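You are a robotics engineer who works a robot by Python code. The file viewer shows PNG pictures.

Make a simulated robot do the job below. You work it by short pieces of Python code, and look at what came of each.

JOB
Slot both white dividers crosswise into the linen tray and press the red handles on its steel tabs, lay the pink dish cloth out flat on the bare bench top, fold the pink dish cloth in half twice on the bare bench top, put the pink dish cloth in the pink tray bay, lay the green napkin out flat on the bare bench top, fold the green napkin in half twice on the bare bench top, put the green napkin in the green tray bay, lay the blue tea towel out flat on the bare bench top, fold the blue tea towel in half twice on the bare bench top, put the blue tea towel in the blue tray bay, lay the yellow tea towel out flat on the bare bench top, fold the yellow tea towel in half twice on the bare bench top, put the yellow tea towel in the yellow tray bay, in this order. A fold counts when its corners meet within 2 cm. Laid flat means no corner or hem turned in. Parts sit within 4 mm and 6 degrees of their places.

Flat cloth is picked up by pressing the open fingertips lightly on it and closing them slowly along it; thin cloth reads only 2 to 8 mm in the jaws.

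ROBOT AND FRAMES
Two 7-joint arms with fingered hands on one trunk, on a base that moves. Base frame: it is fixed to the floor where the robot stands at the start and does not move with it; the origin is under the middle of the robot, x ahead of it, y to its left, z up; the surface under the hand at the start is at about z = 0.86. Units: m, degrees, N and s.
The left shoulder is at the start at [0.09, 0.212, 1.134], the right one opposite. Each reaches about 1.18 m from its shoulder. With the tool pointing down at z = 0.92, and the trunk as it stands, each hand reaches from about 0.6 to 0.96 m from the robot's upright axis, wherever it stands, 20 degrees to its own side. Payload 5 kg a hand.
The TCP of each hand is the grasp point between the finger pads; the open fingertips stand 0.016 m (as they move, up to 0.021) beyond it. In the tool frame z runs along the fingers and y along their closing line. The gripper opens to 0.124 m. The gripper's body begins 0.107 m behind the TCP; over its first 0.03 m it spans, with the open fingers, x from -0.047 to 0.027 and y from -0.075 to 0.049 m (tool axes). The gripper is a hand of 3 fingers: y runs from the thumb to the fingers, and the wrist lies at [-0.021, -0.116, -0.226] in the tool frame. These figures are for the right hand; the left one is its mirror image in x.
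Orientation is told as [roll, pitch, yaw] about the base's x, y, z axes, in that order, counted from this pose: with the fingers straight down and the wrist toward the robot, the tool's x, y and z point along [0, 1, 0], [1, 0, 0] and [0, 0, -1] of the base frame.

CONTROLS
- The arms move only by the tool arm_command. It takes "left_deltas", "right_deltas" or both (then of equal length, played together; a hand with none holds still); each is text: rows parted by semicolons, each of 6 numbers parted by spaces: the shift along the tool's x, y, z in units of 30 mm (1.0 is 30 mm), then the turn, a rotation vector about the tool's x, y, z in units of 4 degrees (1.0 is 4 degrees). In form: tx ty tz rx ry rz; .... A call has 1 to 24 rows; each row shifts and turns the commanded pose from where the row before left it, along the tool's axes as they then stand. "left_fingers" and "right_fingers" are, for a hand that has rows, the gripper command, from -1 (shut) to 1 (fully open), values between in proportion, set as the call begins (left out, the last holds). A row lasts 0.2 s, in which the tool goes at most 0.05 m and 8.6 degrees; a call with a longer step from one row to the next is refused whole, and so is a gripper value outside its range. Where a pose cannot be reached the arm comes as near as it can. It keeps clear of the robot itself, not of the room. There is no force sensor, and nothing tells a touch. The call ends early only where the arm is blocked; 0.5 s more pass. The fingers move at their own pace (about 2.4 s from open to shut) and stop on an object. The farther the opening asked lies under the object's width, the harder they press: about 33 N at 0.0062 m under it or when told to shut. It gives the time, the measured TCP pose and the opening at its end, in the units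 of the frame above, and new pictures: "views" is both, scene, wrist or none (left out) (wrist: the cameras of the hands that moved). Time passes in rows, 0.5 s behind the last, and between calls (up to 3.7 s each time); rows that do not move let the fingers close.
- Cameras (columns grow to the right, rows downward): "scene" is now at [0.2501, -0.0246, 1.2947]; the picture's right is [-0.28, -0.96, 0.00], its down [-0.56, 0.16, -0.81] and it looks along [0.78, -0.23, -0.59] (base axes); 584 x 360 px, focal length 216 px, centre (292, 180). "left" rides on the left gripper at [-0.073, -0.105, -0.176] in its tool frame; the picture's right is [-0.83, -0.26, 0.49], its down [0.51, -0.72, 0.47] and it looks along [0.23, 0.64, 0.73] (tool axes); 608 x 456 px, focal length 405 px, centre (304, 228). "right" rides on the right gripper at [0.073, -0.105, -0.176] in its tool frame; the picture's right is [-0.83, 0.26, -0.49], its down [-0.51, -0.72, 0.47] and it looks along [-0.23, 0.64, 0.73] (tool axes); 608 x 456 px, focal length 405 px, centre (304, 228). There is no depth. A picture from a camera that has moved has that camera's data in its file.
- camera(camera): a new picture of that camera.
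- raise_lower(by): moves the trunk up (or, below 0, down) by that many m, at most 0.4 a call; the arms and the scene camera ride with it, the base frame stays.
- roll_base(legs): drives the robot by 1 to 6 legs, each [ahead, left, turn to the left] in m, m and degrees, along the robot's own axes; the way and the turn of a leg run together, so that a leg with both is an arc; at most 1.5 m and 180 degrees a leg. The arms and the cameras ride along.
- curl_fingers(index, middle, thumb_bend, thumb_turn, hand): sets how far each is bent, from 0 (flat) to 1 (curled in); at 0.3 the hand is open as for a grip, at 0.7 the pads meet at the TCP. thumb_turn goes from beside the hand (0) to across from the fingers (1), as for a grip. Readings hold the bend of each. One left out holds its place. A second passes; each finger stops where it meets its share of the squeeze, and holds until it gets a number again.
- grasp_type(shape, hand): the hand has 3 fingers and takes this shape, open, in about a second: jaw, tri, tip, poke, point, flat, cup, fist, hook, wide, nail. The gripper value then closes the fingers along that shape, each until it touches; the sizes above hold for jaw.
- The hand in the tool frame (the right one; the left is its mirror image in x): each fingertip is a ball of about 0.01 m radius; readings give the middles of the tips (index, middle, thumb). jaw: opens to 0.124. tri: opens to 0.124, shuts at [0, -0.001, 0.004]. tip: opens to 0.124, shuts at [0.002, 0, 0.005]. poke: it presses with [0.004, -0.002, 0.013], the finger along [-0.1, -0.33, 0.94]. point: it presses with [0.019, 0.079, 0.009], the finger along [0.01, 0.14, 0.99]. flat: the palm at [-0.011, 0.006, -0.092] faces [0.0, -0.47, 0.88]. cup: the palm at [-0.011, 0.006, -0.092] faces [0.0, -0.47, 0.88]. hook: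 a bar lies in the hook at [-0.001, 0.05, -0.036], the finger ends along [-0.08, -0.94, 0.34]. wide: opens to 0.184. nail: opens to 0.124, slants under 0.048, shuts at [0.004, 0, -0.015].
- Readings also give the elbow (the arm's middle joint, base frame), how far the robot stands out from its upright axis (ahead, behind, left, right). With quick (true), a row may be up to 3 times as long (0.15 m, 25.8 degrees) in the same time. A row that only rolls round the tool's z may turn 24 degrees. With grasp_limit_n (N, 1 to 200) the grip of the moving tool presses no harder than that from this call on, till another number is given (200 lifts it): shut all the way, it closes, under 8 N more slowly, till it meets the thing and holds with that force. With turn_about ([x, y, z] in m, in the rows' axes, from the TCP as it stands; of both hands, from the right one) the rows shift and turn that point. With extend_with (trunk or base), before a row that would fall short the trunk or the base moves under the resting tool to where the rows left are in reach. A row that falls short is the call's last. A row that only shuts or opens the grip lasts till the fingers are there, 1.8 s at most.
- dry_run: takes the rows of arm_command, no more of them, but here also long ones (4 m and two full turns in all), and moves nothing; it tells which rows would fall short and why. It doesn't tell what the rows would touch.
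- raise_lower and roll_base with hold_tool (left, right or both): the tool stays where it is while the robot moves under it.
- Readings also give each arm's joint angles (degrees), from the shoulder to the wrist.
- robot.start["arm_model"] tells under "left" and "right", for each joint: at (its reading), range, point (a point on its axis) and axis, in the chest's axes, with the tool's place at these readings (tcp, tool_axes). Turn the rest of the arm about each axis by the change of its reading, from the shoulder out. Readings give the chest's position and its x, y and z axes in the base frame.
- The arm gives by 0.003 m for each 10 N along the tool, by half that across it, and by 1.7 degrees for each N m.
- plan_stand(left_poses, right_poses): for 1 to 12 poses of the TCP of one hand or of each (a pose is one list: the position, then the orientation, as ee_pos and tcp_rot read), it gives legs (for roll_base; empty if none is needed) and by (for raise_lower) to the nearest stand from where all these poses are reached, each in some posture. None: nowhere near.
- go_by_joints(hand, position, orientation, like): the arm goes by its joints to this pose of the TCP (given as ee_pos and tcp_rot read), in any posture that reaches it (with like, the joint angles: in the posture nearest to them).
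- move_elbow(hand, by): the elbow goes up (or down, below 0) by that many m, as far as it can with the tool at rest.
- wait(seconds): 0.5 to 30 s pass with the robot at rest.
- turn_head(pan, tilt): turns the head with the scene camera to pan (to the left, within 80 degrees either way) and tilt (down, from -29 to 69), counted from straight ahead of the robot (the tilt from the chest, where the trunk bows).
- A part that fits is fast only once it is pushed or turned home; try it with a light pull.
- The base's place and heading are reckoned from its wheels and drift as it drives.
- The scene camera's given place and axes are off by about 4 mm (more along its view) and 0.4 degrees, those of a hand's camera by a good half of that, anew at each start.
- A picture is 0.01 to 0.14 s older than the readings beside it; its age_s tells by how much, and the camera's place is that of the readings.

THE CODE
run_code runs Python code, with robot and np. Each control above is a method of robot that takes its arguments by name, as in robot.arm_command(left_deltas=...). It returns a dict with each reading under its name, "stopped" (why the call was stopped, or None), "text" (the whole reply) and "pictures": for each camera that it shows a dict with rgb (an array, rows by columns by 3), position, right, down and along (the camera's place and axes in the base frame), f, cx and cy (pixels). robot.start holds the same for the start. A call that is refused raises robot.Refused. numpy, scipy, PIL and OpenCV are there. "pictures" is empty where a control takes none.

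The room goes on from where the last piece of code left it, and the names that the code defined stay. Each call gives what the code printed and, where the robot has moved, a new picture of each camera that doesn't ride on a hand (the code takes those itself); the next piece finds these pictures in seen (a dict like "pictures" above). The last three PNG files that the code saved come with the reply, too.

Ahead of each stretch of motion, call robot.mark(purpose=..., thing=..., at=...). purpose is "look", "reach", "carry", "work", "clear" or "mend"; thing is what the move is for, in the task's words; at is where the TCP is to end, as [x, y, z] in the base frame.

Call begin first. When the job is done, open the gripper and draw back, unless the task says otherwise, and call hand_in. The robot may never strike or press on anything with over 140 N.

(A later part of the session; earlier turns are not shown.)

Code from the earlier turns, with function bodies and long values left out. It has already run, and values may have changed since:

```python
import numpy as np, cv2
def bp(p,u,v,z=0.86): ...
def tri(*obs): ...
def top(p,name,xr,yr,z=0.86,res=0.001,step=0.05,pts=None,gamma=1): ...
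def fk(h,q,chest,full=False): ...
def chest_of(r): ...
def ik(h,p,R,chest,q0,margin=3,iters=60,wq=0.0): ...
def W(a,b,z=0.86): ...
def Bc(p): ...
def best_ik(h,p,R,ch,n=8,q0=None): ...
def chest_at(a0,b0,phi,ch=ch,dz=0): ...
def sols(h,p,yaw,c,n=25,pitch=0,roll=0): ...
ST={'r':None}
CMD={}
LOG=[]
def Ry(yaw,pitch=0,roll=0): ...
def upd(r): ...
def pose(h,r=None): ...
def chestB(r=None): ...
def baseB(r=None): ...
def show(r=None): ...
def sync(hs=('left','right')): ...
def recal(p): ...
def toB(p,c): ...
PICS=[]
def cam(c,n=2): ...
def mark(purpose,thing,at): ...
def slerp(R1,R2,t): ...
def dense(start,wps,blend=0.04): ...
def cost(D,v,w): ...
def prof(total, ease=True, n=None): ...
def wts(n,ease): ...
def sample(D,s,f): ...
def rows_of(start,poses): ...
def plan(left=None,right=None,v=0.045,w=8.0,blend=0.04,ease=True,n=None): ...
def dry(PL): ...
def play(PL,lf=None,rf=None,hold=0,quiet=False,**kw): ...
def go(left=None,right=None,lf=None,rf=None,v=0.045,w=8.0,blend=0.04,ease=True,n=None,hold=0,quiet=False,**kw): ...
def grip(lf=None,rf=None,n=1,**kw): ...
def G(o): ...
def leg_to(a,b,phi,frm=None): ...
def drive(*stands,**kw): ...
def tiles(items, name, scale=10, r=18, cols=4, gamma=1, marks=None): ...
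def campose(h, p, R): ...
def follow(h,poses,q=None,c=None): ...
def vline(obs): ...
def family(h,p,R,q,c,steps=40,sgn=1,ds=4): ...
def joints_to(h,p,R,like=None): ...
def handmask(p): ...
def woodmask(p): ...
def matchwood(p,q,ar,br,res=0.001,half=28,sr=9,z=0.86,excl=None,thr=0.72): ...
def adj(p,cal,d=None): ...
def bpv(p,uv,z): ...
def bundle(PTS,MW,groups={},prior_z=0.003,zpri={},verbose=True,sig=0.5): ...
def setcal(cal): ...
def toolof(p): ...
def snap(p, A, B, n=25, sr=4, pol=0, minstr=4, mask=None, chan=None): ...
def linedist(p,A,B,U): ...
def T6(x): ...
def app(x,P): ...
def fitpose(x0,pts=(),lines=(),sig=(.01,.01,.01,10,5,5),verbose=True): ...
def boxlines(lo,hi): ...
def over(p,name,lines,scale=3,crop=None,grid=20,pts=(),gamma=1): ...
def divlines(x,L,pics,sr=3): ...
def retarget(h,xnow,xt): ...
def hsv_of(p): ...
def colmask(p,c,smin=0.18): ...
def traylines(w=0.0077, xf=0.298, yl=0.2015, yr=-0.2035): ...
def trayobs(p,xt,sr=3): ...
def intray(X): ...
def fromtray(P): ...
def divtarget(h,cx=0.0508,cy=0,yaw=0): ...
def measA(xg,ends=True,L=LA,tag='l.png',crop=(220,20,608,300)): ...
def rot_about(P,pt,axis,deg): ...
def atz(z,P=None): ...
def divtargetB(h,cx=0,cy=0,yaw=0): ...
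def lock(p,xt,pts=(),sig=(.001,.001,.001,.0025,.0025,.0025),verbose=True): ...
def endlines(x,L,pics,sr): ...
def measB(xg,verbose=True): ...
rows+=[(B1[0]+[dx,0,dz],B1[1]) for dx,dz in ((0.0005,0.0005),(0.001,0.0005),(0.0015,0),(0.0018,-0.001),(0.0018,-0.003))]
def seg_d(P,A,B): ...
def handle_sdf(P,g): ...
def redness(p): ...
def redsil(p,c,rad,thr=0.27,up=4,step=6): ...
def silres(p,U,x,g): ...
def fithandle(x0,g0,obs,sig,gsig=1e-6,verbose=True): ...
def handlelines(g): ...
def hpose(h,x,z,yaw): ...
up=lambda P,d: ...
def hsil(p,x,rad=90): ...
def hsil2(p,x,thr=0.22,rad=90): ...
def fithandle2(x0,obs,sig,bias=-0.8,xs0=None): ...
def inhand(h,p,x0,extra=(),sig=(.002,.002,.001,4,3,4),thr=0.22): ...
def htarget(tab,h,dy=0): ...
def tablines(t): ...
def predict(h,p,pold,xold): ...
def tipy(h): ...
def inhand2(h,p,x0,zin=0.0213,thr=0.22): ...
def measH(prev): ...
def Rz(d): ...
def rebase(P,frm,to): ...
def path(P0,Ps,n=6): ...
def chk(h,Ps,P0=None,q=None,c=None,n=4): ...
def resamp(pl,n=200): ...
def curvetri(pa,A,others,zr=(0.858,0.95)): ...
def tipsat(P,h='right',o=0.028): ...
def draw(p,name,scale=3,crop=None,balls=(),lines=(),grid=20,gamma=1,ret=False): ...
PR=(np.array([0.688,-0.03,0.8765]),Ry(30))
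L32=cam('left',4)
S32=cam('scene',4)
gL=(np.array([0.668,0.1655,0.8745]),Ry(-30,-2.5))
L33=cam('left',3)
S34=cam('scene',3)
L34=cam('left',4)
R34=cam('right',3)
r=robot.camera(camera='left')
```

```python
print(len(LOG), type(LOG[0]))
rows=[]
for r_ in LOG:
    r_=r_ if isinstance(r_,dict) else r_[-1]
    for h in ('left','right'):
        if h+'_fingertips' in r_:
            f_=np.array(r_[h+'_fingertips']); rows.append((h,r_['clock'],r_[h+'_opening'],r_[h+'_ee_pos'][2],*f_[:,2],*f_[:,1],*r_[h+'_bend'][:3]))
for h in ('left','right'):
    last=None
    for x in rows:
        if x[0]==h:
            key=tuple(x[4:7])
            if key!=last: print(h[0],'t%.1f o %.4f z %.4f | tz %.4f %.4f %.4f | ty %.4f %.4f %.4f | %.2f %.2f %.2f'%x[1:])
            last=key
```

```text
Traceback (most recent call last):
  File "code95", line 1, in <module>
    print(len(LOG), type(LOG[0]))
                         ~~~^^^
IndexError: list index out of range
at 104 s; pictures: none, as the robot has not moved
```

```python
print(type(PICS),len(PICS))
it=PICS.values() if isinstance(PICS,dict) else PICS
rows=[]
for p_ in it:
    r_=p_.get('state')
    if not isinstance(r_,dict): continue
    for h in ('left','right'):
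        if h+'_fingertips' in r_:
            f_=np.array(r_[h+'_fingertips']); rows.append((h,r_['clock'],r_[h+'_opening'],r_[h+'_ee_pos'][2],*f_[:,2],*f_[:,1],*r_[h+'_bend'][:3]))
for h in ('left','right'):
    last=None
    for x in rows:
        if x[0]==h:
            key=tuple(x[4:7])
            if key!=last: print(h[0],'t%.1f o %.4f z %.4f | tz %.4f %.4f %.4f | ty %.4f %.4f %.4f | %.2f %.2f %.2f'%x[1:])
            last=key
print(robot.start['left_fingertips'],robot.start['right_fingertips'])
```

```text
<class 'list'> 137
l t0.0 o 0.1239 z 1.1557 | tz 0.0050 0.0051 0.0018 | ty 0.0710 0.0706 -0.0723 | 0.30 0.30 0.30
l t10.7 o 0.1237 z 1.1686 | tz 0.0050 0.0048 0.0018 | ty 0.0710 0.0726 -0.0723 | 0.30 0.30 0.30
l t59.0 o 0.0443 z 0.9556 | tz 0.0043 0.0048 0.0039 | ty 0.0322 0.0314 -0.0337 | 0.56 0.56 0.56
l t65.3 o 0.0102 z 0.8817 | tz 0.0037 0.0036 0.0024 | ty 0.0152 0.0118 -0.0168 | 0.66 0.69 0.65
l t66.6 o 0.0099 z 0.9818 | tz 0.0052 0.0046 0.0022 | ty 0.0145 0.0132 -0.0174 | 0.66 0.68 0.65
l t71.4 o 0.0091 z 0.9644 | tz 0.0055 0.0045 0.0036 | ty 0.0136 0.0141 -0.0182 | 0.67 0.67 0.65
l t72.6 o 0.0089 z 0.9503 | tz 0.0049 0.0031 0.0042 | ty 0.0142 0.0110 -0.0179 | 0.66 0.70 0.65
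l t73.6 o 0.0091 z 0.9501 | tz 0.0049 0.0041 0.0029 | ty 0.0142 0.0112 -0.0188 | 0.66 0.69 0.65
l t75.1 o 0.0094 z 0.9525 | tz 0.0057 0.0055 0.0036 | ty 0.0132 0.0144 -0.0180 | 0.67 0.68 0.65
l t77.6 o 0.0110 z 0.9508 | tz 0.0058 0.0046 0.0040 | ty 0.0146 0.0140 -0.0185 | 0.68 0.67 0.65
l t79.2 o 0.0110 z 0.9423 | tz 0.0058 0.0047 0.0040 | ty 0.0146 0.0138 -0.0185 | 0.68 0.67 0.65
l t81.5 o 0.0105 z 0.9296 | tz 0.0058 0.0052 0.0028 | ty 0.0146 0.0144 -0.0183 | 0.68 0.68 0.65
l t91.9 o 0.0359 z 1.0493 | tz 0.0047 0.0046 0.0045 | ty 0.0287 0.0282 -0.0293 | 0.58 0.58 0.59
l t100.8 o 0.0397 z 0.9518 | tz 0.0047 0.0047 0.0033 | ty 0.0287 0.0295 -0.0311 | 0.57 0.57 0.57
l t102.3 o 0.0353 z 0.8775 | tz 0.0053 0.0048 0.0027 | ty 0.0260 0.0265 -0.0278 | 0.59 0.59 0.58
l t103.1 o 0.0194 z 0.8772 | tz 0.0045 0.0046 0.0041 | ty 0.0198 0.0191 -0.0239 | 0.64 0.64 0.63
r t0.0 o 0.1233 z 1.1292 | tz 0.0045 0.0055 0.0019 | ty 0.0705 0.0722 -0.0723 | 0.30 0.30 0.30
r t10.7 o 0.0273 z 0.9679 | tz 0.0054 0.0044 0.0028 | ty 0.0247 0.0239 -0.0237 | 0.61 0.60 0.61
r t12.0 o 0.0273 z 0.9026 | tz 0.0057 0.0047 0.0048 | ty 0.0255 0.0254 -0.0252 | 0.60 0.60 0.61
r t13.5 o 0.0000 z 0.9034 | tz 0.0060 0.0057 0.0048 | ty 0.0080 0.0093 -0.0120 | 0.69 0.70 0.69
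r t15.1 o 0.0000 z 0.9919 | tz 0.0050 0.0052 0.0031 | ty 0.0083 0.0089 -0.0112 | 0.70 0.70 0.70
r t18.1 o 0.0000 z 0.9578 | tz 0.0050 0.0036 0.0031 | ty 0.0083 0.0092 -0.0112 | 0.70 0.70 0.70
r t22.4 o 0.0000 z 0.9261 | tz 0.0050 0.0036 0.0035 | ty 0.0083 0.0092 -0.0111 | 0.70 0.70 0.70
r t23.9 o 0.0000 z 0.9011 | tz 0.0043 0.0036 0.0033 | ty 0.0078 0.0092 -0.0107 | 0.70 0.70 0.70
r t32.1 o 0.0315 z 0.9474 | tz 0.0052 0.0044 0.0031 | ty 0.0264 0.0261 -0.0268 | 0.59 0.60 0.60
r t36.3 o 0.0002 z 0.9903 | tz 0.0060 0.0041 0.0027 | ty 0.0062 0.0092 -0.0122 | 0.70 0.70 0.69
r t40.5 o 0.0002 z 0.9589 | tz 0.0060 0.0041 0.0032 | ty 0.0062 0.0092 -0.0115 | 0.70 0.70 0.69
r t41.3 o 0.0002 z 0.9489 | tz 0.0059 0.0041 0.0031 | ty 0.0081 0.0092 -0.0128 | 0.70 0.70 0.69
r t46.0 o 0.0002 z 0.9314 | tz 0.0059 0.0041 0.0028 | ty 0.0081 0.0092 -0.0116 | 0.70 0.70 0.69
r t50.6 o 0.0002 z 0.9112 | tz 0.0062 0.0041 0.0028 | ty 0.0080 0.0092 -0.0103 | 0.69 0.70 0.69
r t59.0 o 0.0433 z 0.9583 | tz 0.0053 0.0048 0.0044 | ty 0.0319 0.0318 -0.0321 | 0.55 0.56 0.56
r t61.8 o 0.0099 z 0.8825 | tz 0.0064 0.0067 0.0040 | ty 0.0149 0.0145 -0.0213 | 0.66 0.66 0.65
r t65.3 o 0.0094 z 0.8820 | tz 0.0055 0.0047 0.0027 | ty 0.0137 0.0140 -0.0184 | 0.67 0.68 0.65
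r t71.4 o 0.0097 z 0.9649 | tz 0.0055 0.0050 0.0032 | ty 0.0137 0.0139 -0.0170 | 0.67 0.67 0.65
r t81.5 o 0.0323 z 0.9363 | tz 0.0054 0.0044 0.0026 | ty 0.0242 0.0254 -0.0262 | 0.60 0.60 0.60
r t83.0 o 0.0331 z 1.0041 | tz 0.0054 0.0059 0.0026 | ty 0.0242 0.0245 -0.0262 | 0.60 0.61 0.59
r t91.9 o 0.0327 z 1.0604 | tz 0.0051 0.0051 0.0026 | ty 0.0249 0.0240 -0.0262 | 0.60 0.60 0.59
r t94.1 o 0.0291 z 0.9502 | tz 0.0055 0.0041 0.0029 | ty 0.0231 0.0229 -0.0242 | 0.61 0.62 0.61
r t95.5 o 0.0154 z 0.8812 | tz 0.0046 0.0059 0.0044 | ty 0.0188 0.0191 -0.0193 | 0.64 0.64 0.65
r t98.5 o 0.0188 z 0.8766 | tz 0.0037 0.0059 0.0042 | ty 0.0196 0.0191 -0.0202 | 0.65 0.64 0.64
r t100.8 o 0.0175 z 0.8777 | tz 0.0055 0.0059 0.0042 | ty 0.0191 0.0191 -0.0202 | 0.64 0.64 0.64
r t102.3 o 0.0175 z 0.8778 | tz 0.0056 0.0059 0.0042 | ty 0.0179 0.0191 -0.0202 | 0.64 0.64 0.64
[[-0.0086, 0.071, 0.005], [0.0156, 0.0706, 0.0051], [0.0005, -0.0723, 0.0018]] [[0.0091, 0.0705, 0.0045], [-0.0155, 0.0722, 0.0055], [0.0, -0.0723, 0.0019]]
at 104 s; pictures: none, as the robot has not moved
```

```python
cA=bp(L34,331,366,0.863); print(cA)
d_=np.array([np.cos(np.radians(-30)),np.sin(np.radians(-30)),0])
gL=(np.r_[(cA+0.043*d_)[:2],0.8715],Ry(-30)); print(gL[0])
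mark('mend','pink dish cloth',gL[0])
go(left=[(CMD['left'][0]+[0,0,0.012],Ry(-30))],v=0.012,quiet=True)
go(left=[atz(0.886,gL)],lf=G(0.042),n=3,quiet=True,grasp_limit_n=20); show()
go(left=[gL],v=0.008)
print(ST['r']['left_fingertips'])
R35=cam('right',3); draw(R35,'a.png',5,(0,0,200,160),gamma=0.7)
L35=cam('left',3); draw(L35,'b.png',3,(200,160,480,440),gamma=0.7)
```

```text
[0.6455 0.1758 0.863 ]
[0.6827 0.1543 0.8715]
t 106.3 stopped: None base [ 0.0995  0.4009 -0.2   ] chest z 1.1435
  left [0.6826 0.1529 0.8878] [  0.   -0.3 -30.1] open 0.0421 elb [0.66 0.66 1.05] q [113  10 -83 115  47 -87  72] err [-0.1 -1.4  1.8]
  right [ 0.6892 -0.0293  0.8775] [ 0.3 -0.2 29.9] open 0.0176 elb [ 0.2  -0.29  1.14] q [106  93 -77 123  89 -48  -1] err [1.2 0.7 1. ]
t 107.1 stopped: None base [ 0.0995  0.4009 -0.2   ] chest z 1.1442
  left [0.6832 0.1523 0.8767] [ -0.1  -0.2 -30.1] open 0.0421 elb [0.66 0.66 1.04] q [112  11 -84 115  46 -86  72] err [ 0.4 -2.   5.2]
  right [ 0.6885 -0.0294  0.8777] [ 0.2 -0.2 29.9] open 0.0177 elb [ 0.2  -0.29  1.14] q [106  93 -77 123  89 -48  -1] err [0.5 0.6 1.2]
[[-0.0086, 0.0304, 0.0058], [0.0158, 0.0308, 0.0053], [0.0, -0.0323, 0.003]]
at 107 s; pictures: scene, a.png, b.png
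```

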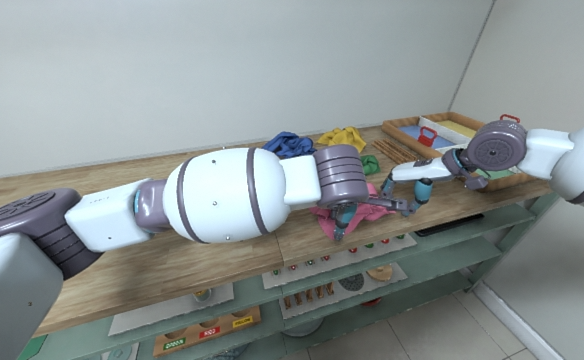

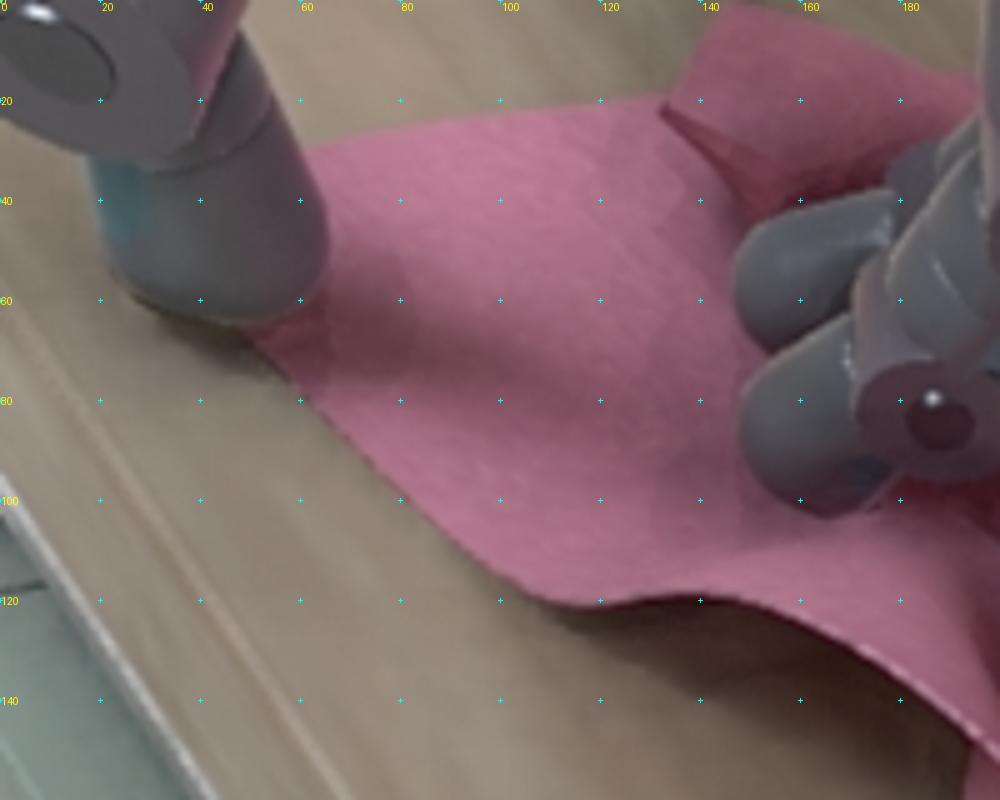

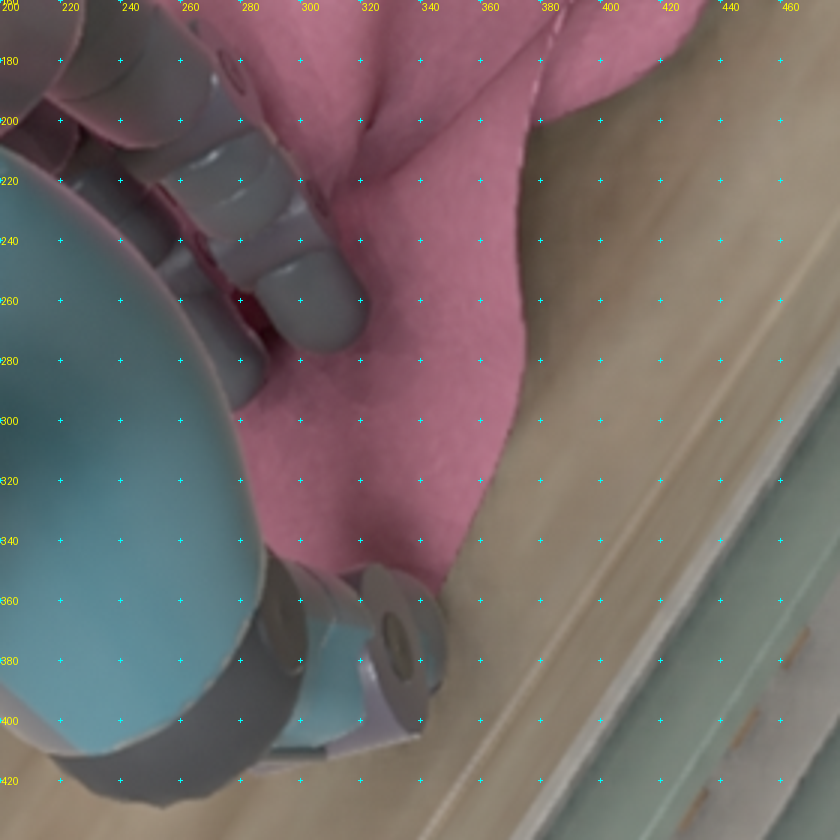

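```python
grip(lf=G(0.022),n=4,grasp_limit_n=7.5)
print(ST['r']['left_fingertips'])
R36=cam('right',3); draw(R36,'a.png',5,(0,0,200,160),gamma=0.7)
L36=cam('left',3); draw(L36,'b.png',3,(200,160,480,440),gamma=0.7)
```

```text
t 108.5 stopped: None base [ 0.0996  0.4008 -0.2   ] chest z 1.1441
  left [0.683  0.1527 0.8762] [ -0.2   0.1 -30.1] open 0.0216 elb [0.66 0.66 1.04] q [112  11 -84 115  46 -87  72] err [ 0.2 -1.6  4.7]
  right [ 0.6887 -0.0292  0.8777] [ 0.2 -0.2 29.9] open 0.018 elb [ 0.2  -0.29  1.14] q [106  93 -77 123  89 -48  -1] err [0.7 0.8 1.2]
[[-0.0084, 0.0139, 0.0039], [0.0159, 0.0173, 0.0041], [-0.0003, -0.0198, 0.0032]]
at 109 s; pictures: scene, a.png, b.png
```

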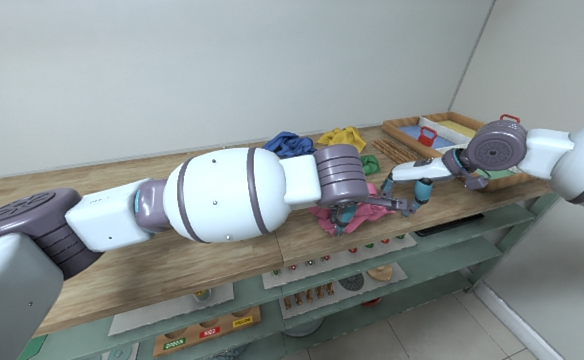

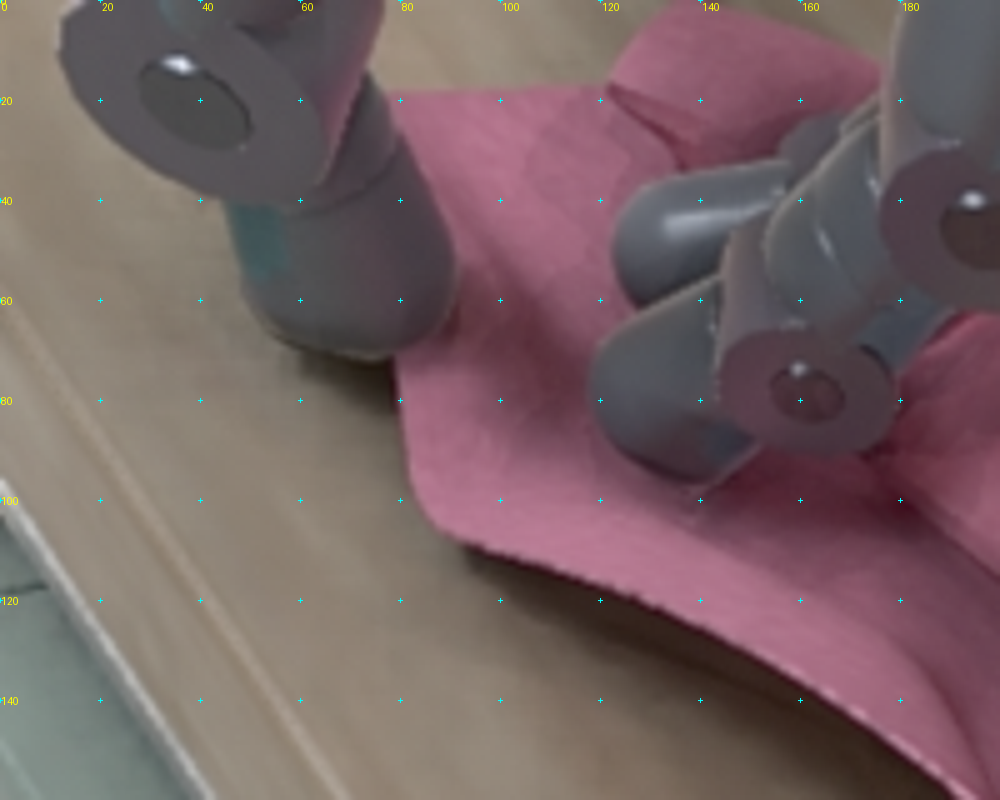

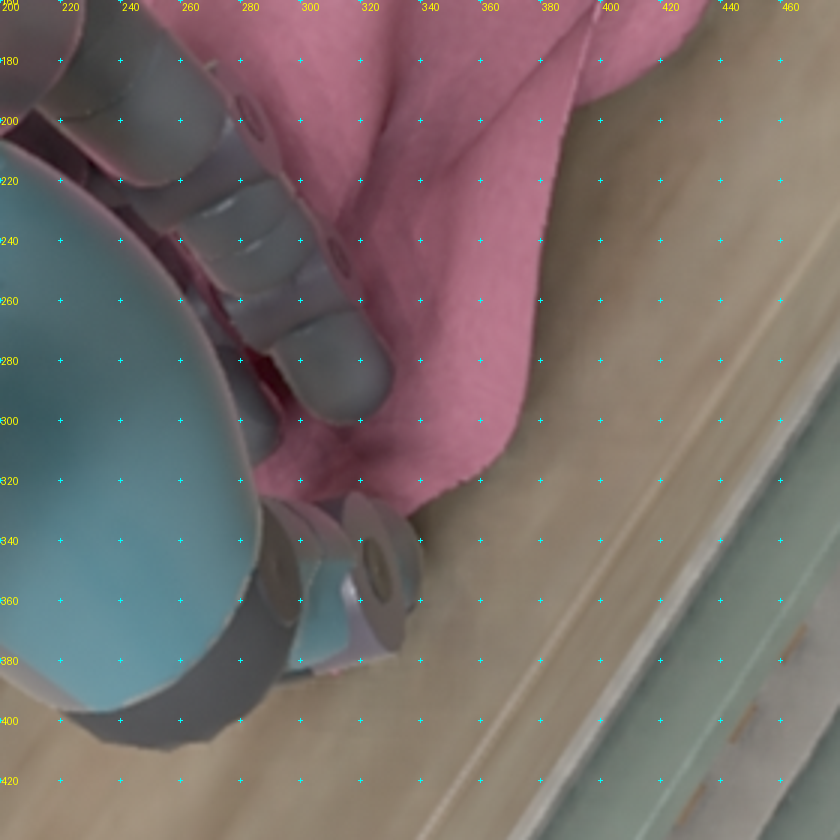

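```python
print(tri((R36,87,106),(L36,367,312)))
h_=curvetri(R36,[(79,72),(81,90),(87,106),(110,114),(140,126),(170,143)],[(L36,[(325,337),(337,331),(355,321),(367,312),(375,295),(378,270),(383,230),(392,195),(400,165)])])
draw(R36,'a.png',9,(40,0,160,120),gamma=0.7,balls=[pose('left')[0]+pose('left')[1]@np.array(x) for x in ST['r']['left_fingertips']])
draw(L36,'b.png',7,(260,260,400,400),gamma=0.6,balls=[pose('left')[0]+pose('left')[1]@np.array(x) for x in ST['r']['left_fingertips']])
```

```text
(array([0.6621, 0.1349, 0.8603]), [array([ 0.6, -0.3]), array([0.6, 0.4])])
(79, 72) [0.665 0.15  0.869] 0.1
(81, 90) [0.661 0.14  0.867] 0.1
(87, 106) [0.662 0.135 0.86 ] 0.8
(110, 114) [0.663 0.116 0.874] 0.1
(140, 126) [0.668 0.099 0.882] 0.0
(170, 143) [0.672 0.08  0.89 ] 0.2
at 109 s; pictures: a.png, b.png
```

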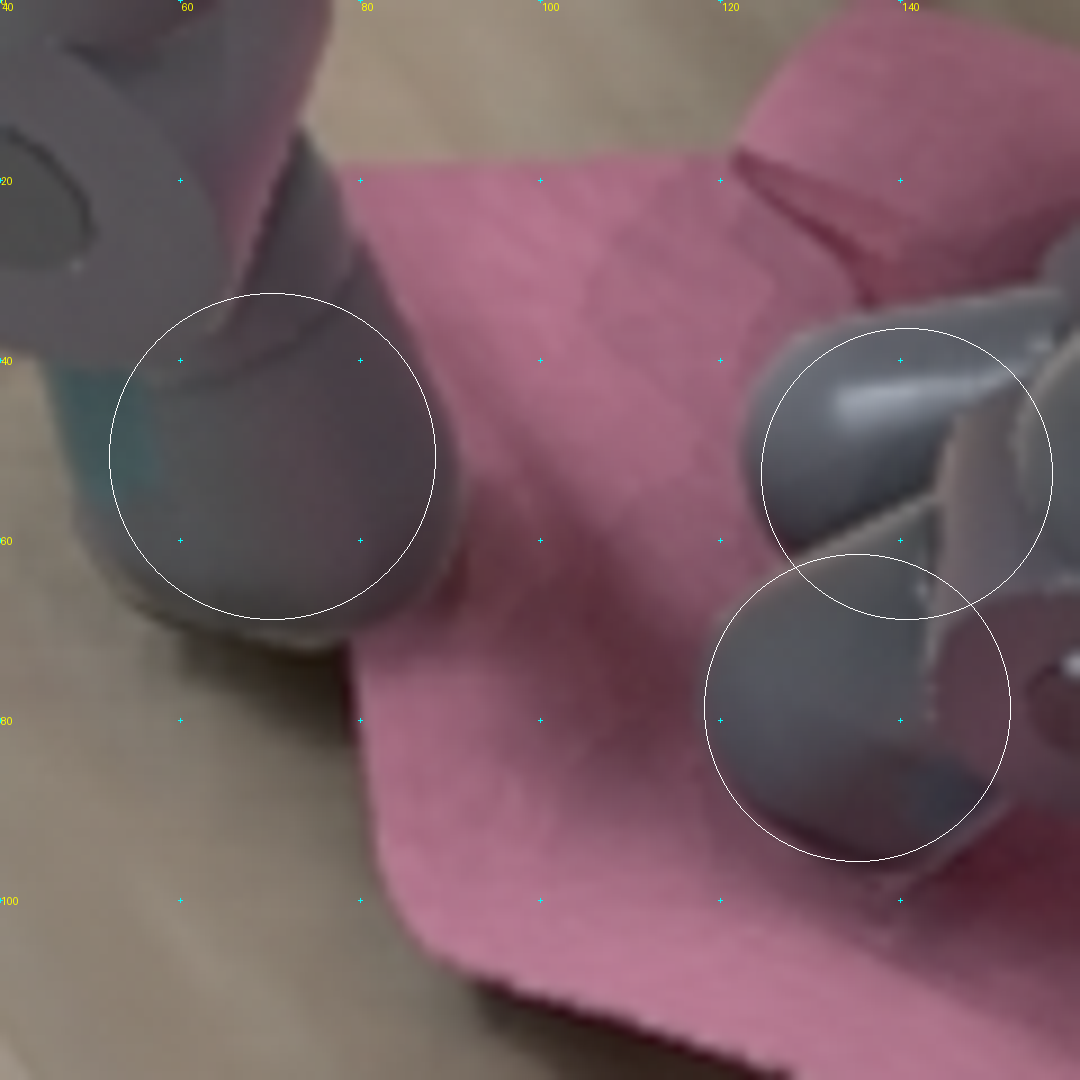

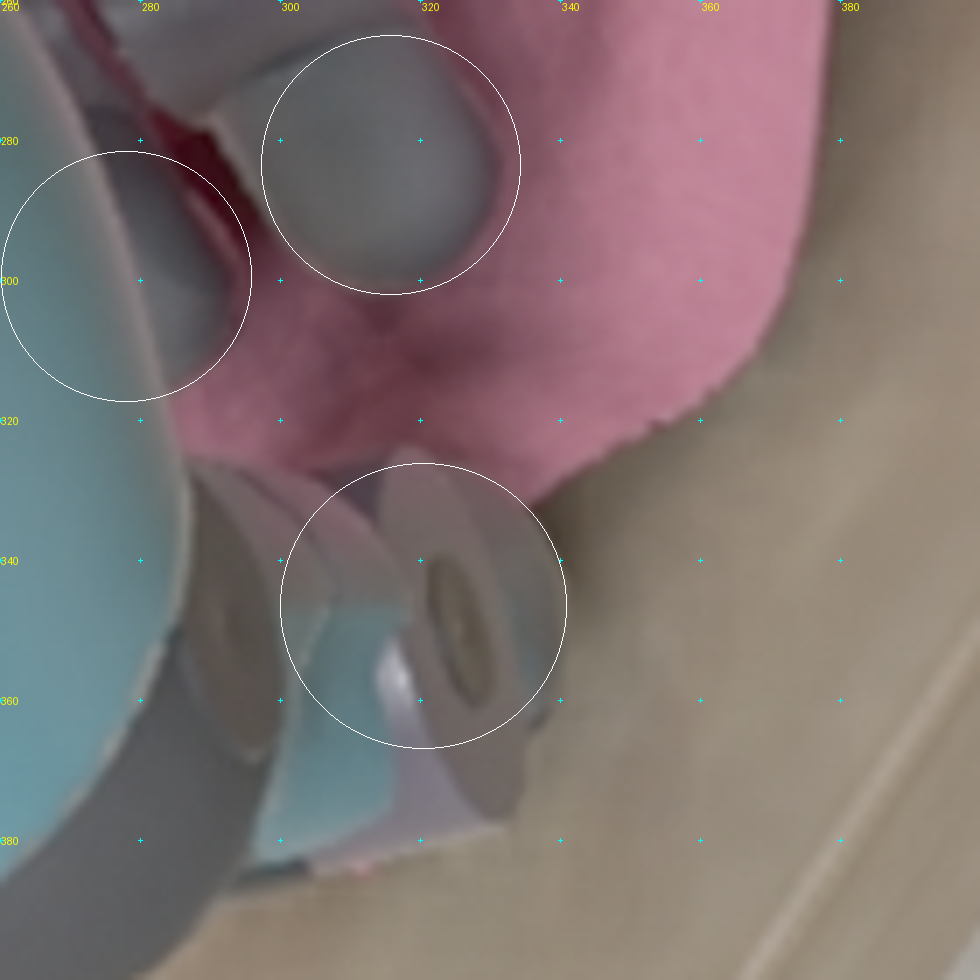

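```python
gL2=(gL[0]+[0,0,-0.0005],Ry(-30,-1.5))
go(left=[gL2],n=1,quiet=True)
grip(lf=-1,n=5,grasp_limit_n=7.5)
print(ST['r']['left_fingertips'])
R37=cam('right',3); draw(R37,'a.png',8,(40,0,180,130),gamma=0.7)
L37=cam('left',3); draw(L37,'b.png',6,(250,240,410,400),gamma=0.6)
```

```text
t 110.9 stopped: None base [ 0.0995  0.4009 -0.2   ] chest z 1.1442
  left [0.6824 0.1552 0.8758] [  0.1  -1.3 -30.1] open 0.0084 elb [0.66 0.67 1.04] q [112  11 -84 116  45 -86  72] err [-0.4  0.9  4.8]
  right [ 0.6898 -0.028   0.878 ] [ 0.2 -0.2 29.9] open 0.018 elb [ 0.2  -0.29  1.14] q [106  93 -77 123  89 -48  -1] err [1.8 2.  1.5]
[[-0.0082, 0.0071, 0.0026], [0.0155, 0.0097, 0.0042], [0.0, -0.0114, 0.0018]]
at 111 s; pictures: scene, a.png, b.png
```

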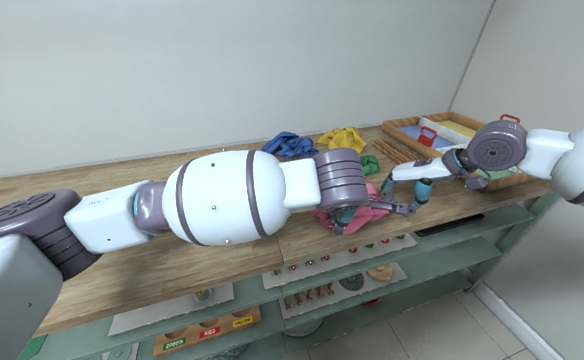

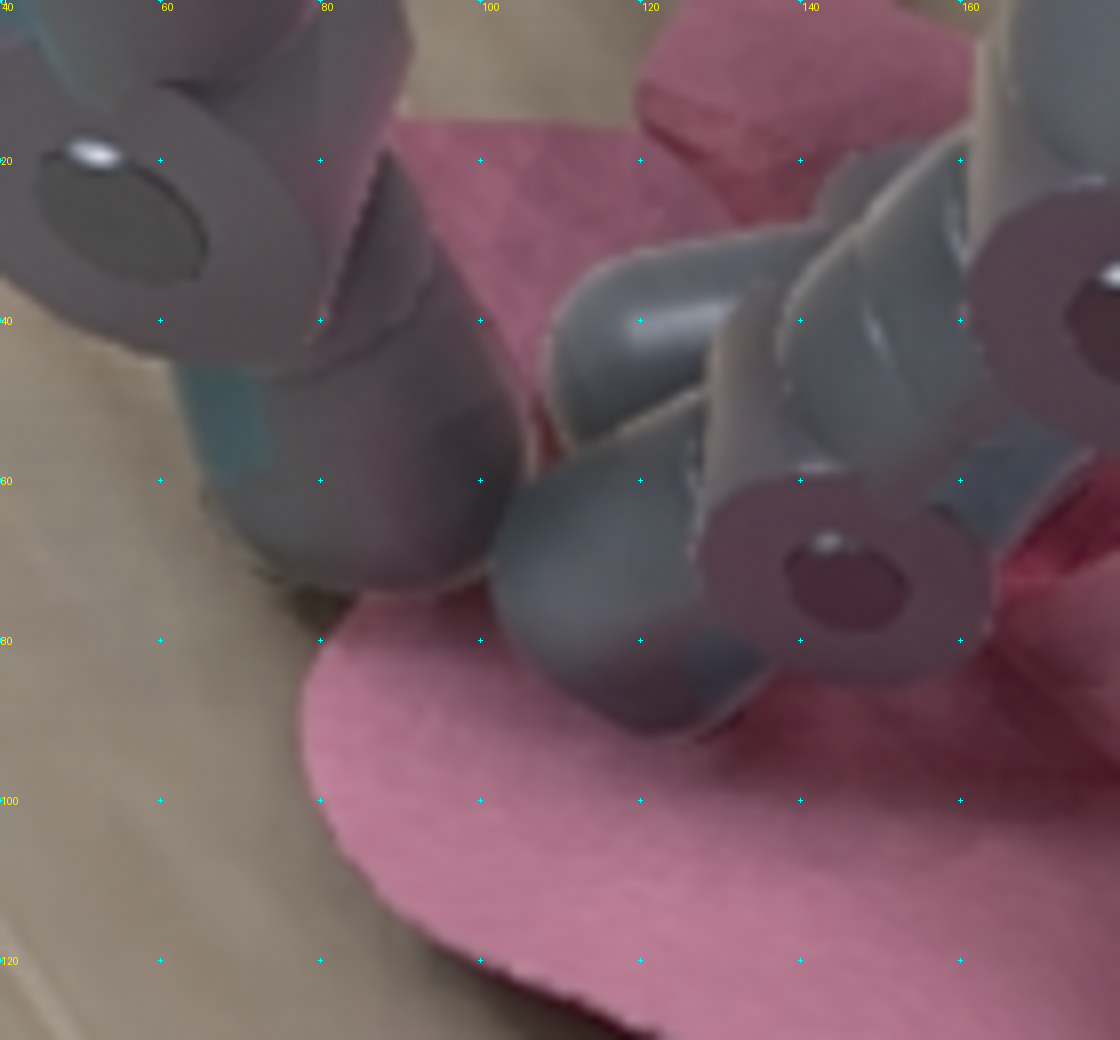

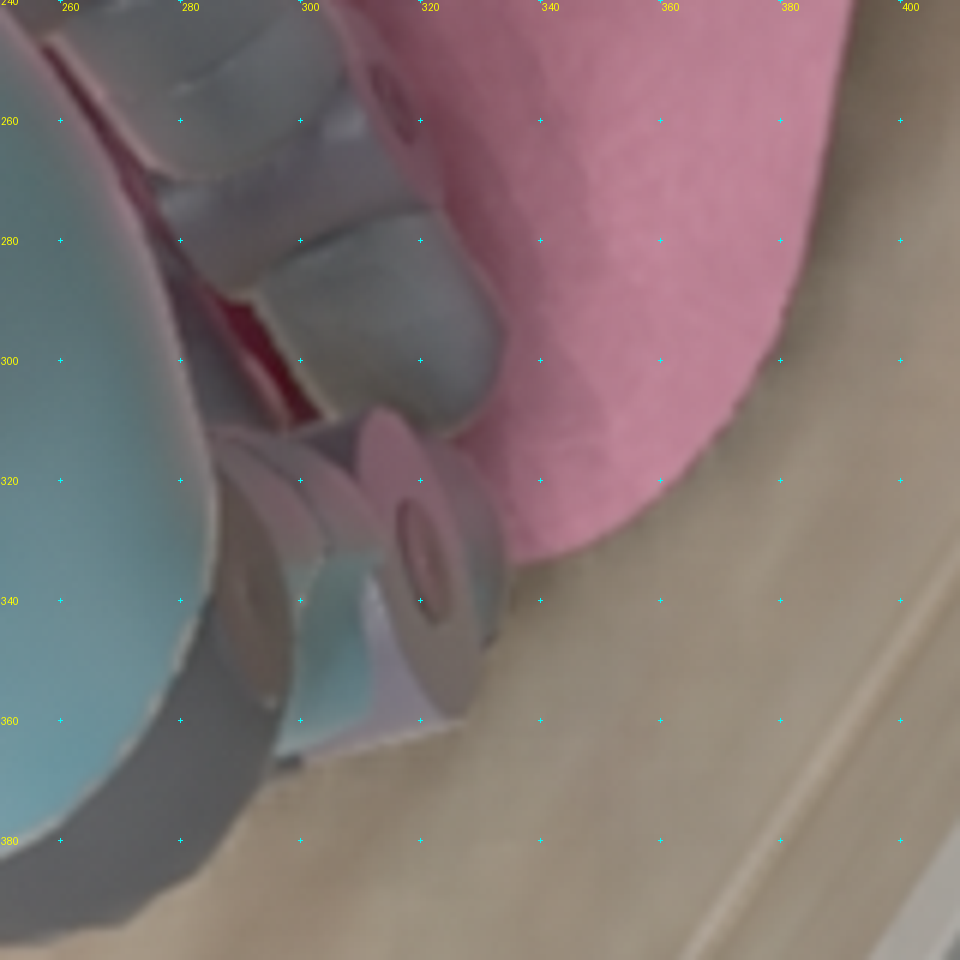

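```python
mark('work','pink dish cloth',[0.683,0.17,0.91])
go(left=[gL2,(np.array([0.683,0.165,0.905]),Ry(-32))],lf=-1,v=0.008,grasp_limit_n=15)
print(ST['r']['left_fingertips'],ST['r']['left_bend'])
R38=cam('right',3); draw(R38,'a.png',4,(0,0,280,200),gamma=0.7)
L38=cam('left',3); draw(L38,'b.png',4,(220,200,460,440),gamma=0.6)
```

```text
t 112.7 stopped: None base [ 0.0995  0.4009 -0.2   ] chest z 1.1433
  left [0.6825 0.1643 0.9054] [ -0.1  -0.2 -31.8] open 0.0039 elb [0.66 0.68 1.06] q [115  12 -82 116  50 -87  70] err [-0.5 -0.7  0.4]
  right [ 0.6902 -0.0283  0.8779] [ 0.3 -0.2 29.9] open 0.0172 elb [ 0.2  -0.29  1.14] q [106  93 -77 123  89 -48  -1] err [2.2 1.7 1.4]
[[-0.0076, 0.0052, 0.0029], [0.0148, 0.0068, 0.0023], [-0.0014, -0.0061, 0.001]] [0.71, 0.71, 0.72, 1.0]
at 113 s; pictures: scene, a.png, b.png
```

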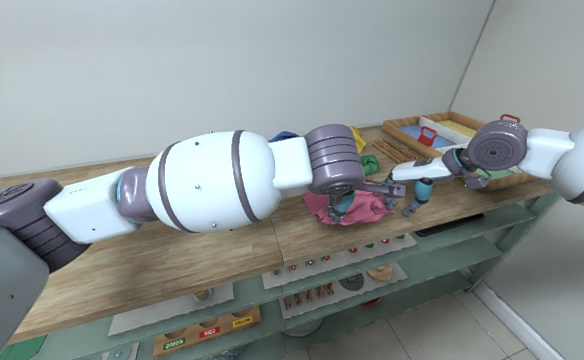

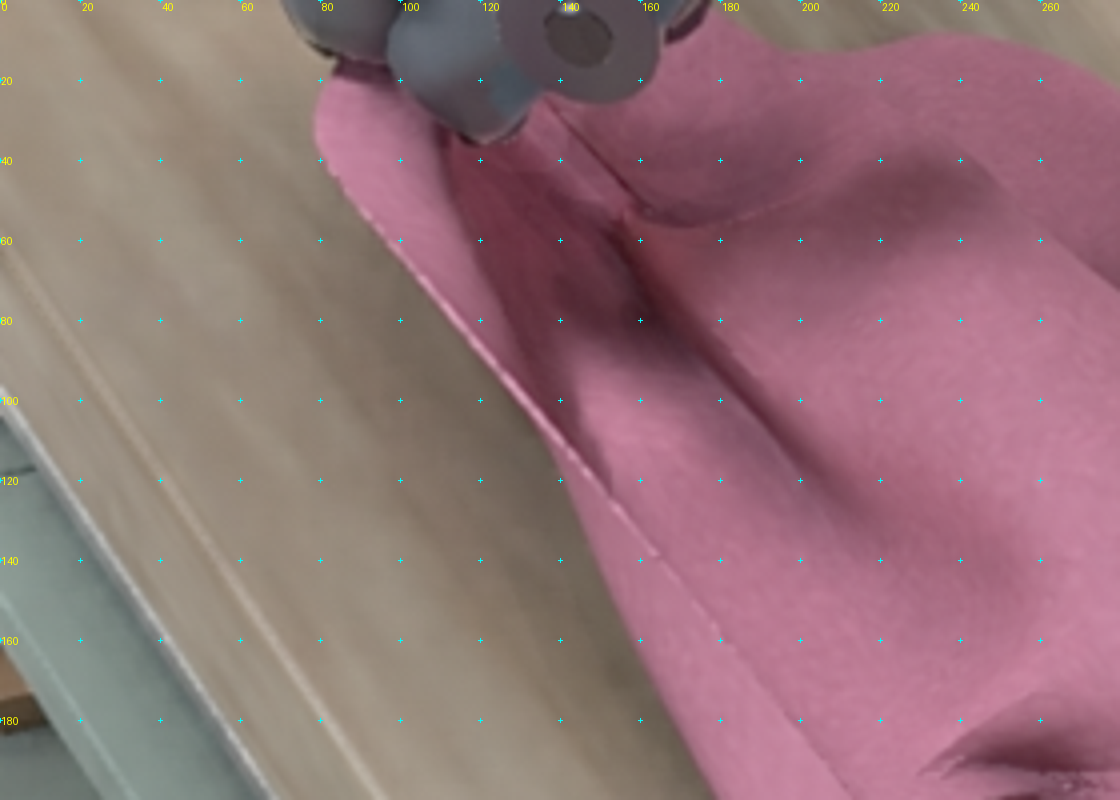

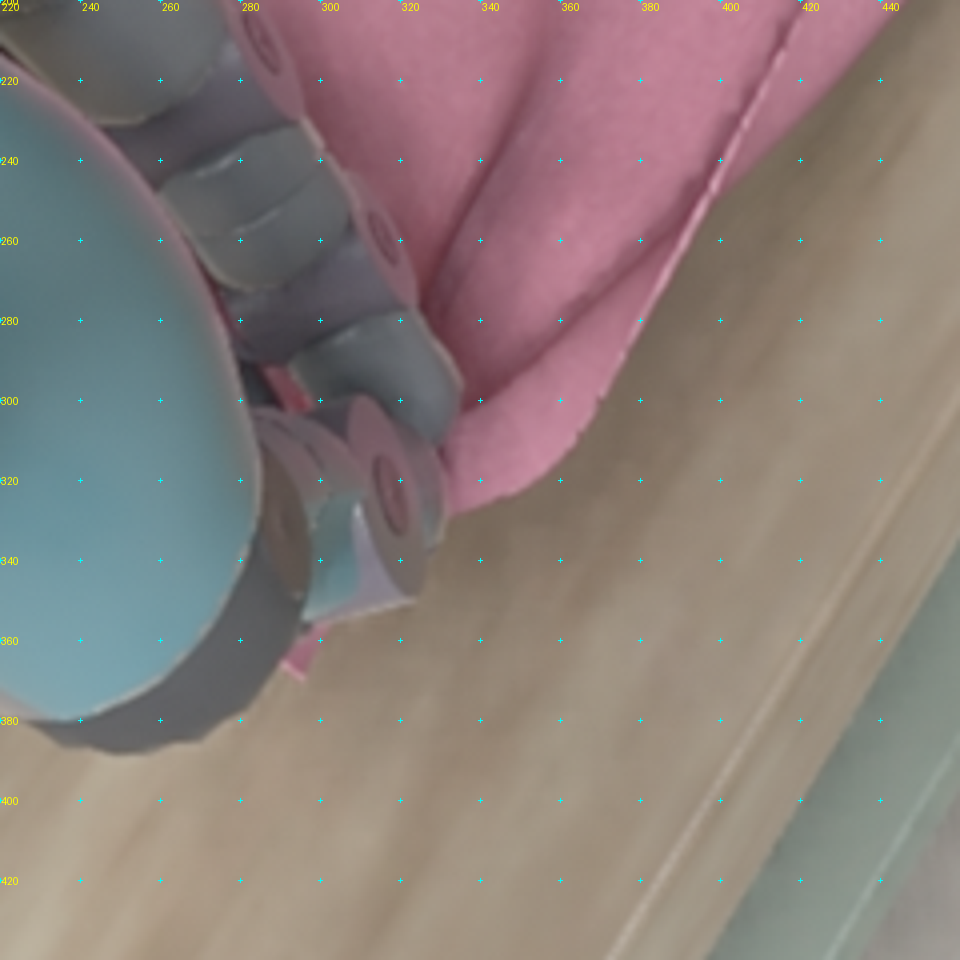

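```python
mark('work','pink dish cloth',[0.72,0.36,0.95])
go(right=[atz(0.925,PR)],v=0.02,quiet=True,grasp_limit_n=15)
PL=plan(left=[(np.array([0.725,0.37,0.95]),Ry(-60))],right=[(np.array([0.70,0.04,0.97]),Ry(35))],v=0.025)
play(PL,rf=G(0.04))
R39=cam('right',4); L39=cam('left',4); S39=cam('scene',4)
draw(R39,'a.png',2); draw(L39,'b.png',2); draw(S39,'c.png',6,(220,150,420,260),grid=10)
```

```text
t 117.0 stopped: None base [ 0.0995  0.4009 -0.2   ] chest z 1.1428
  left [0.7243 0.369  0.9525] [ -0.1   0.1 -60. ] open 0.0001 elb [0.57 0.9  1.08] q [115  41 -74 121  77 -68  21] err [-0.7 -1.   2.5]
  right [0.7008 0.0412 0.9689] [ 0.2 -0.1 35.1] open 0.0376 elb [ 0.25 -0.29  1.13] q [111  86 -68 125  93 -61   4] err [ 0.8  1.2 -1.1]
at 117 s; pictures: scene, a.png, b.png, c.png
```

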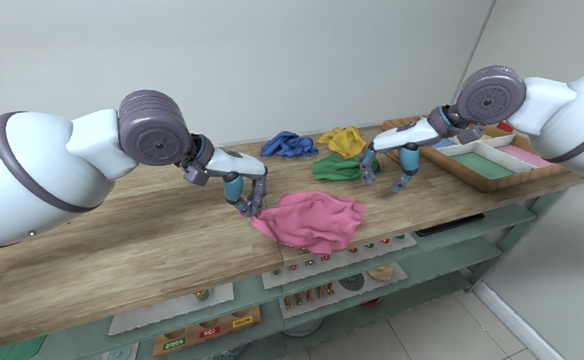

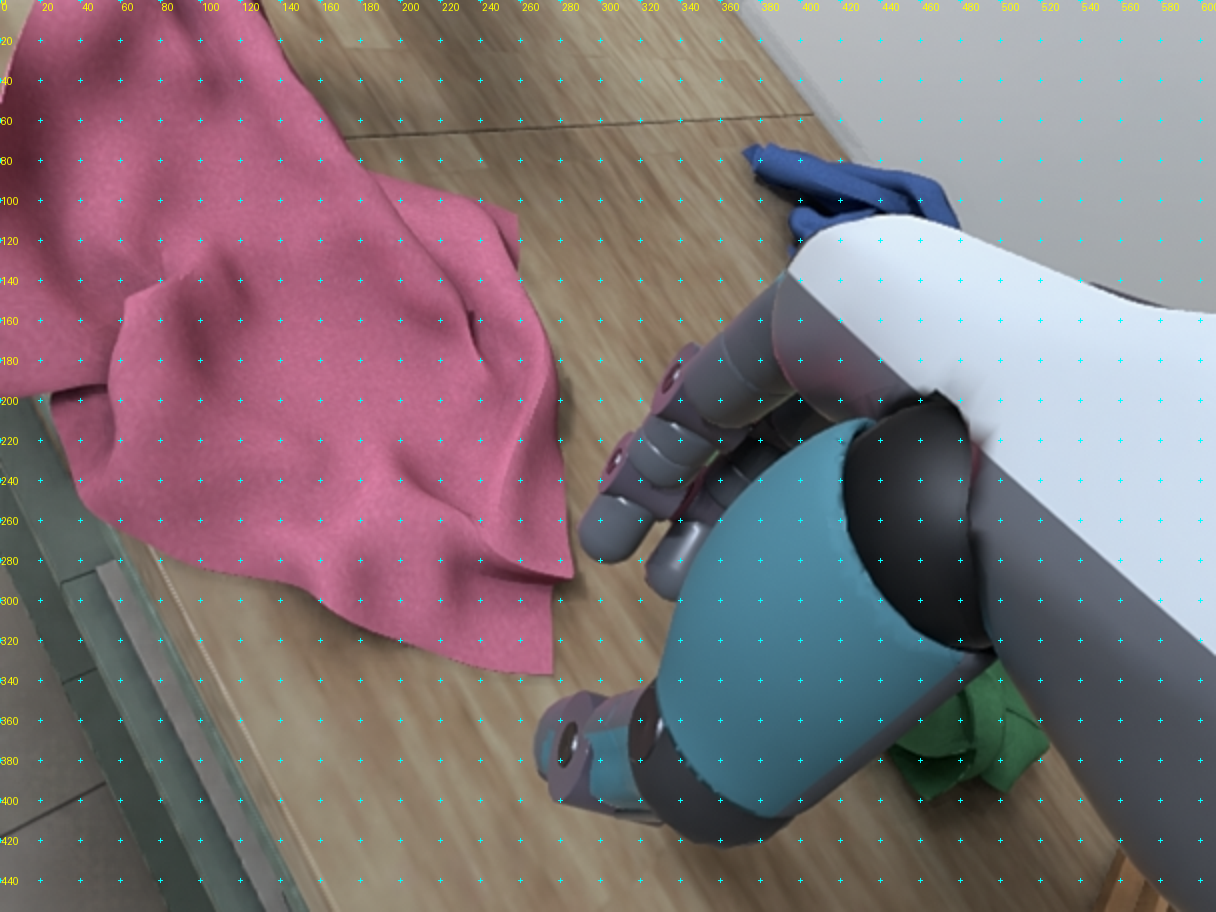

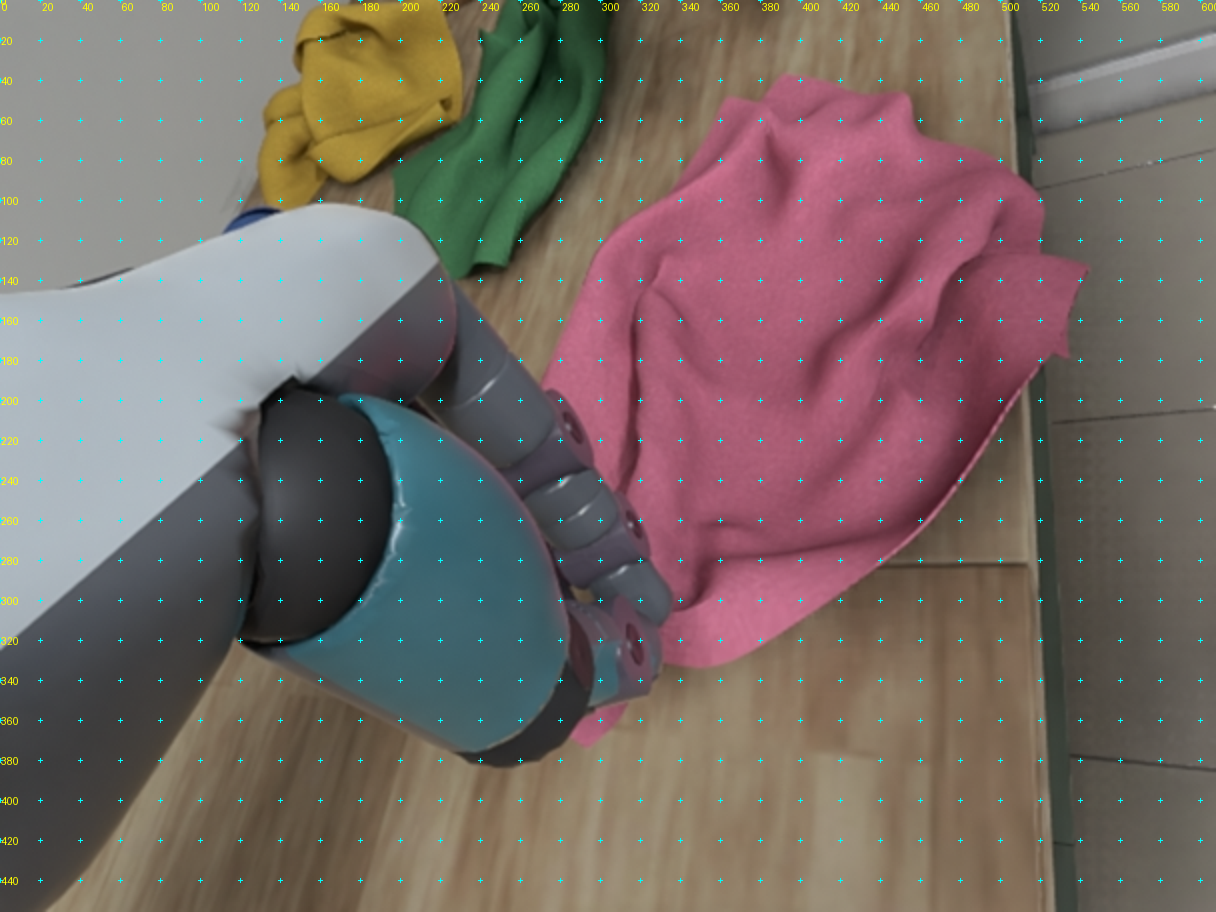

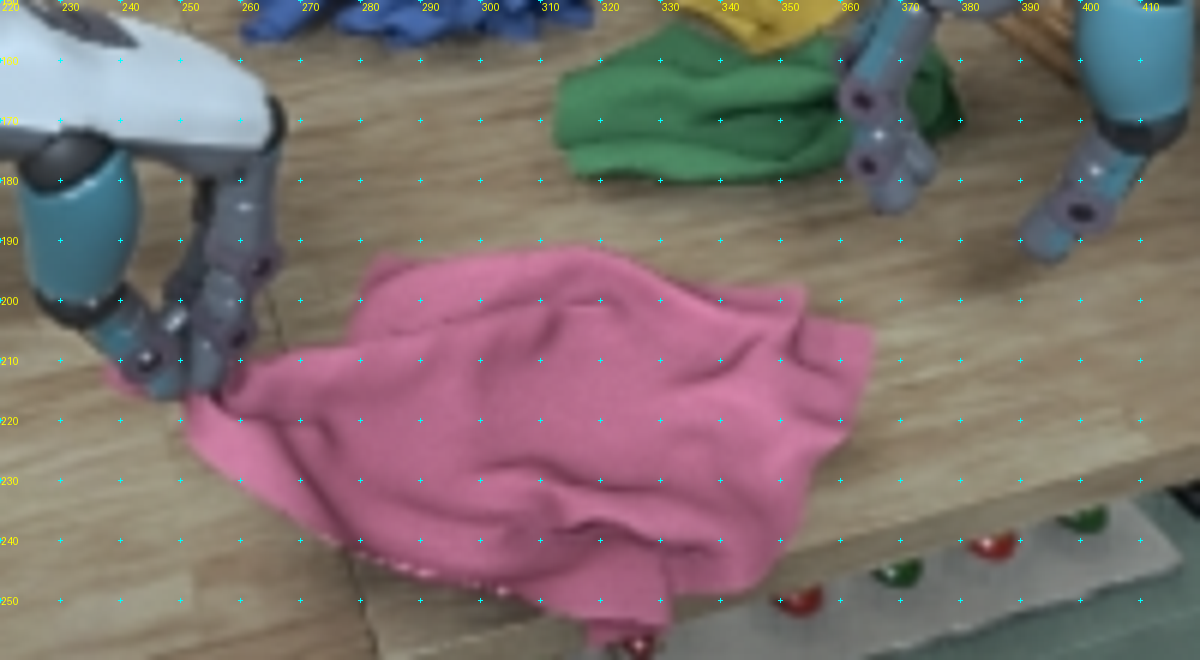

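```python
top(L39,'a.png',(0.57,0.90),(0.02,0.42),z=0.864,res=0.00035)
top(R39,'b.png',(0.57,0.90),(0.02,0.42),z=0.864,res=0.00035)
draw(L39,'c.png',8,(440,80,570,210),grid=10,gamma=0.8)
print(tri((L39,544,135),(S39,332,254)),tri((L39,535,178),(S39,318,257)))
print(tri((R39,276,337),(S39,365.5,204.5),(L39,391,37)))
print(tri((R39,258,107),(S39,283,192.5)))
```

```text
(array([0.6135, 0.2067, 0.8654]), [array([-0.9, -1.1]), array([-0.2,  0.4])]) (array([0.6207, 0.2374, 0.8578]), [array([-0.3, -0.5]), array([-0.1,  0.2])])
(array([0.7425, 0.0373, 0.8601]), [array([ 0.4, -0.2]), array([-0. ,  0.1]), array([ 0.3, -0. ])])
(array([0.8692, 0.2553, 0.8603]), [array([-0.3,  0.3]), array([-0. , -0.1])])
at 117 s; pictures: a.png, b.png, c.png
```

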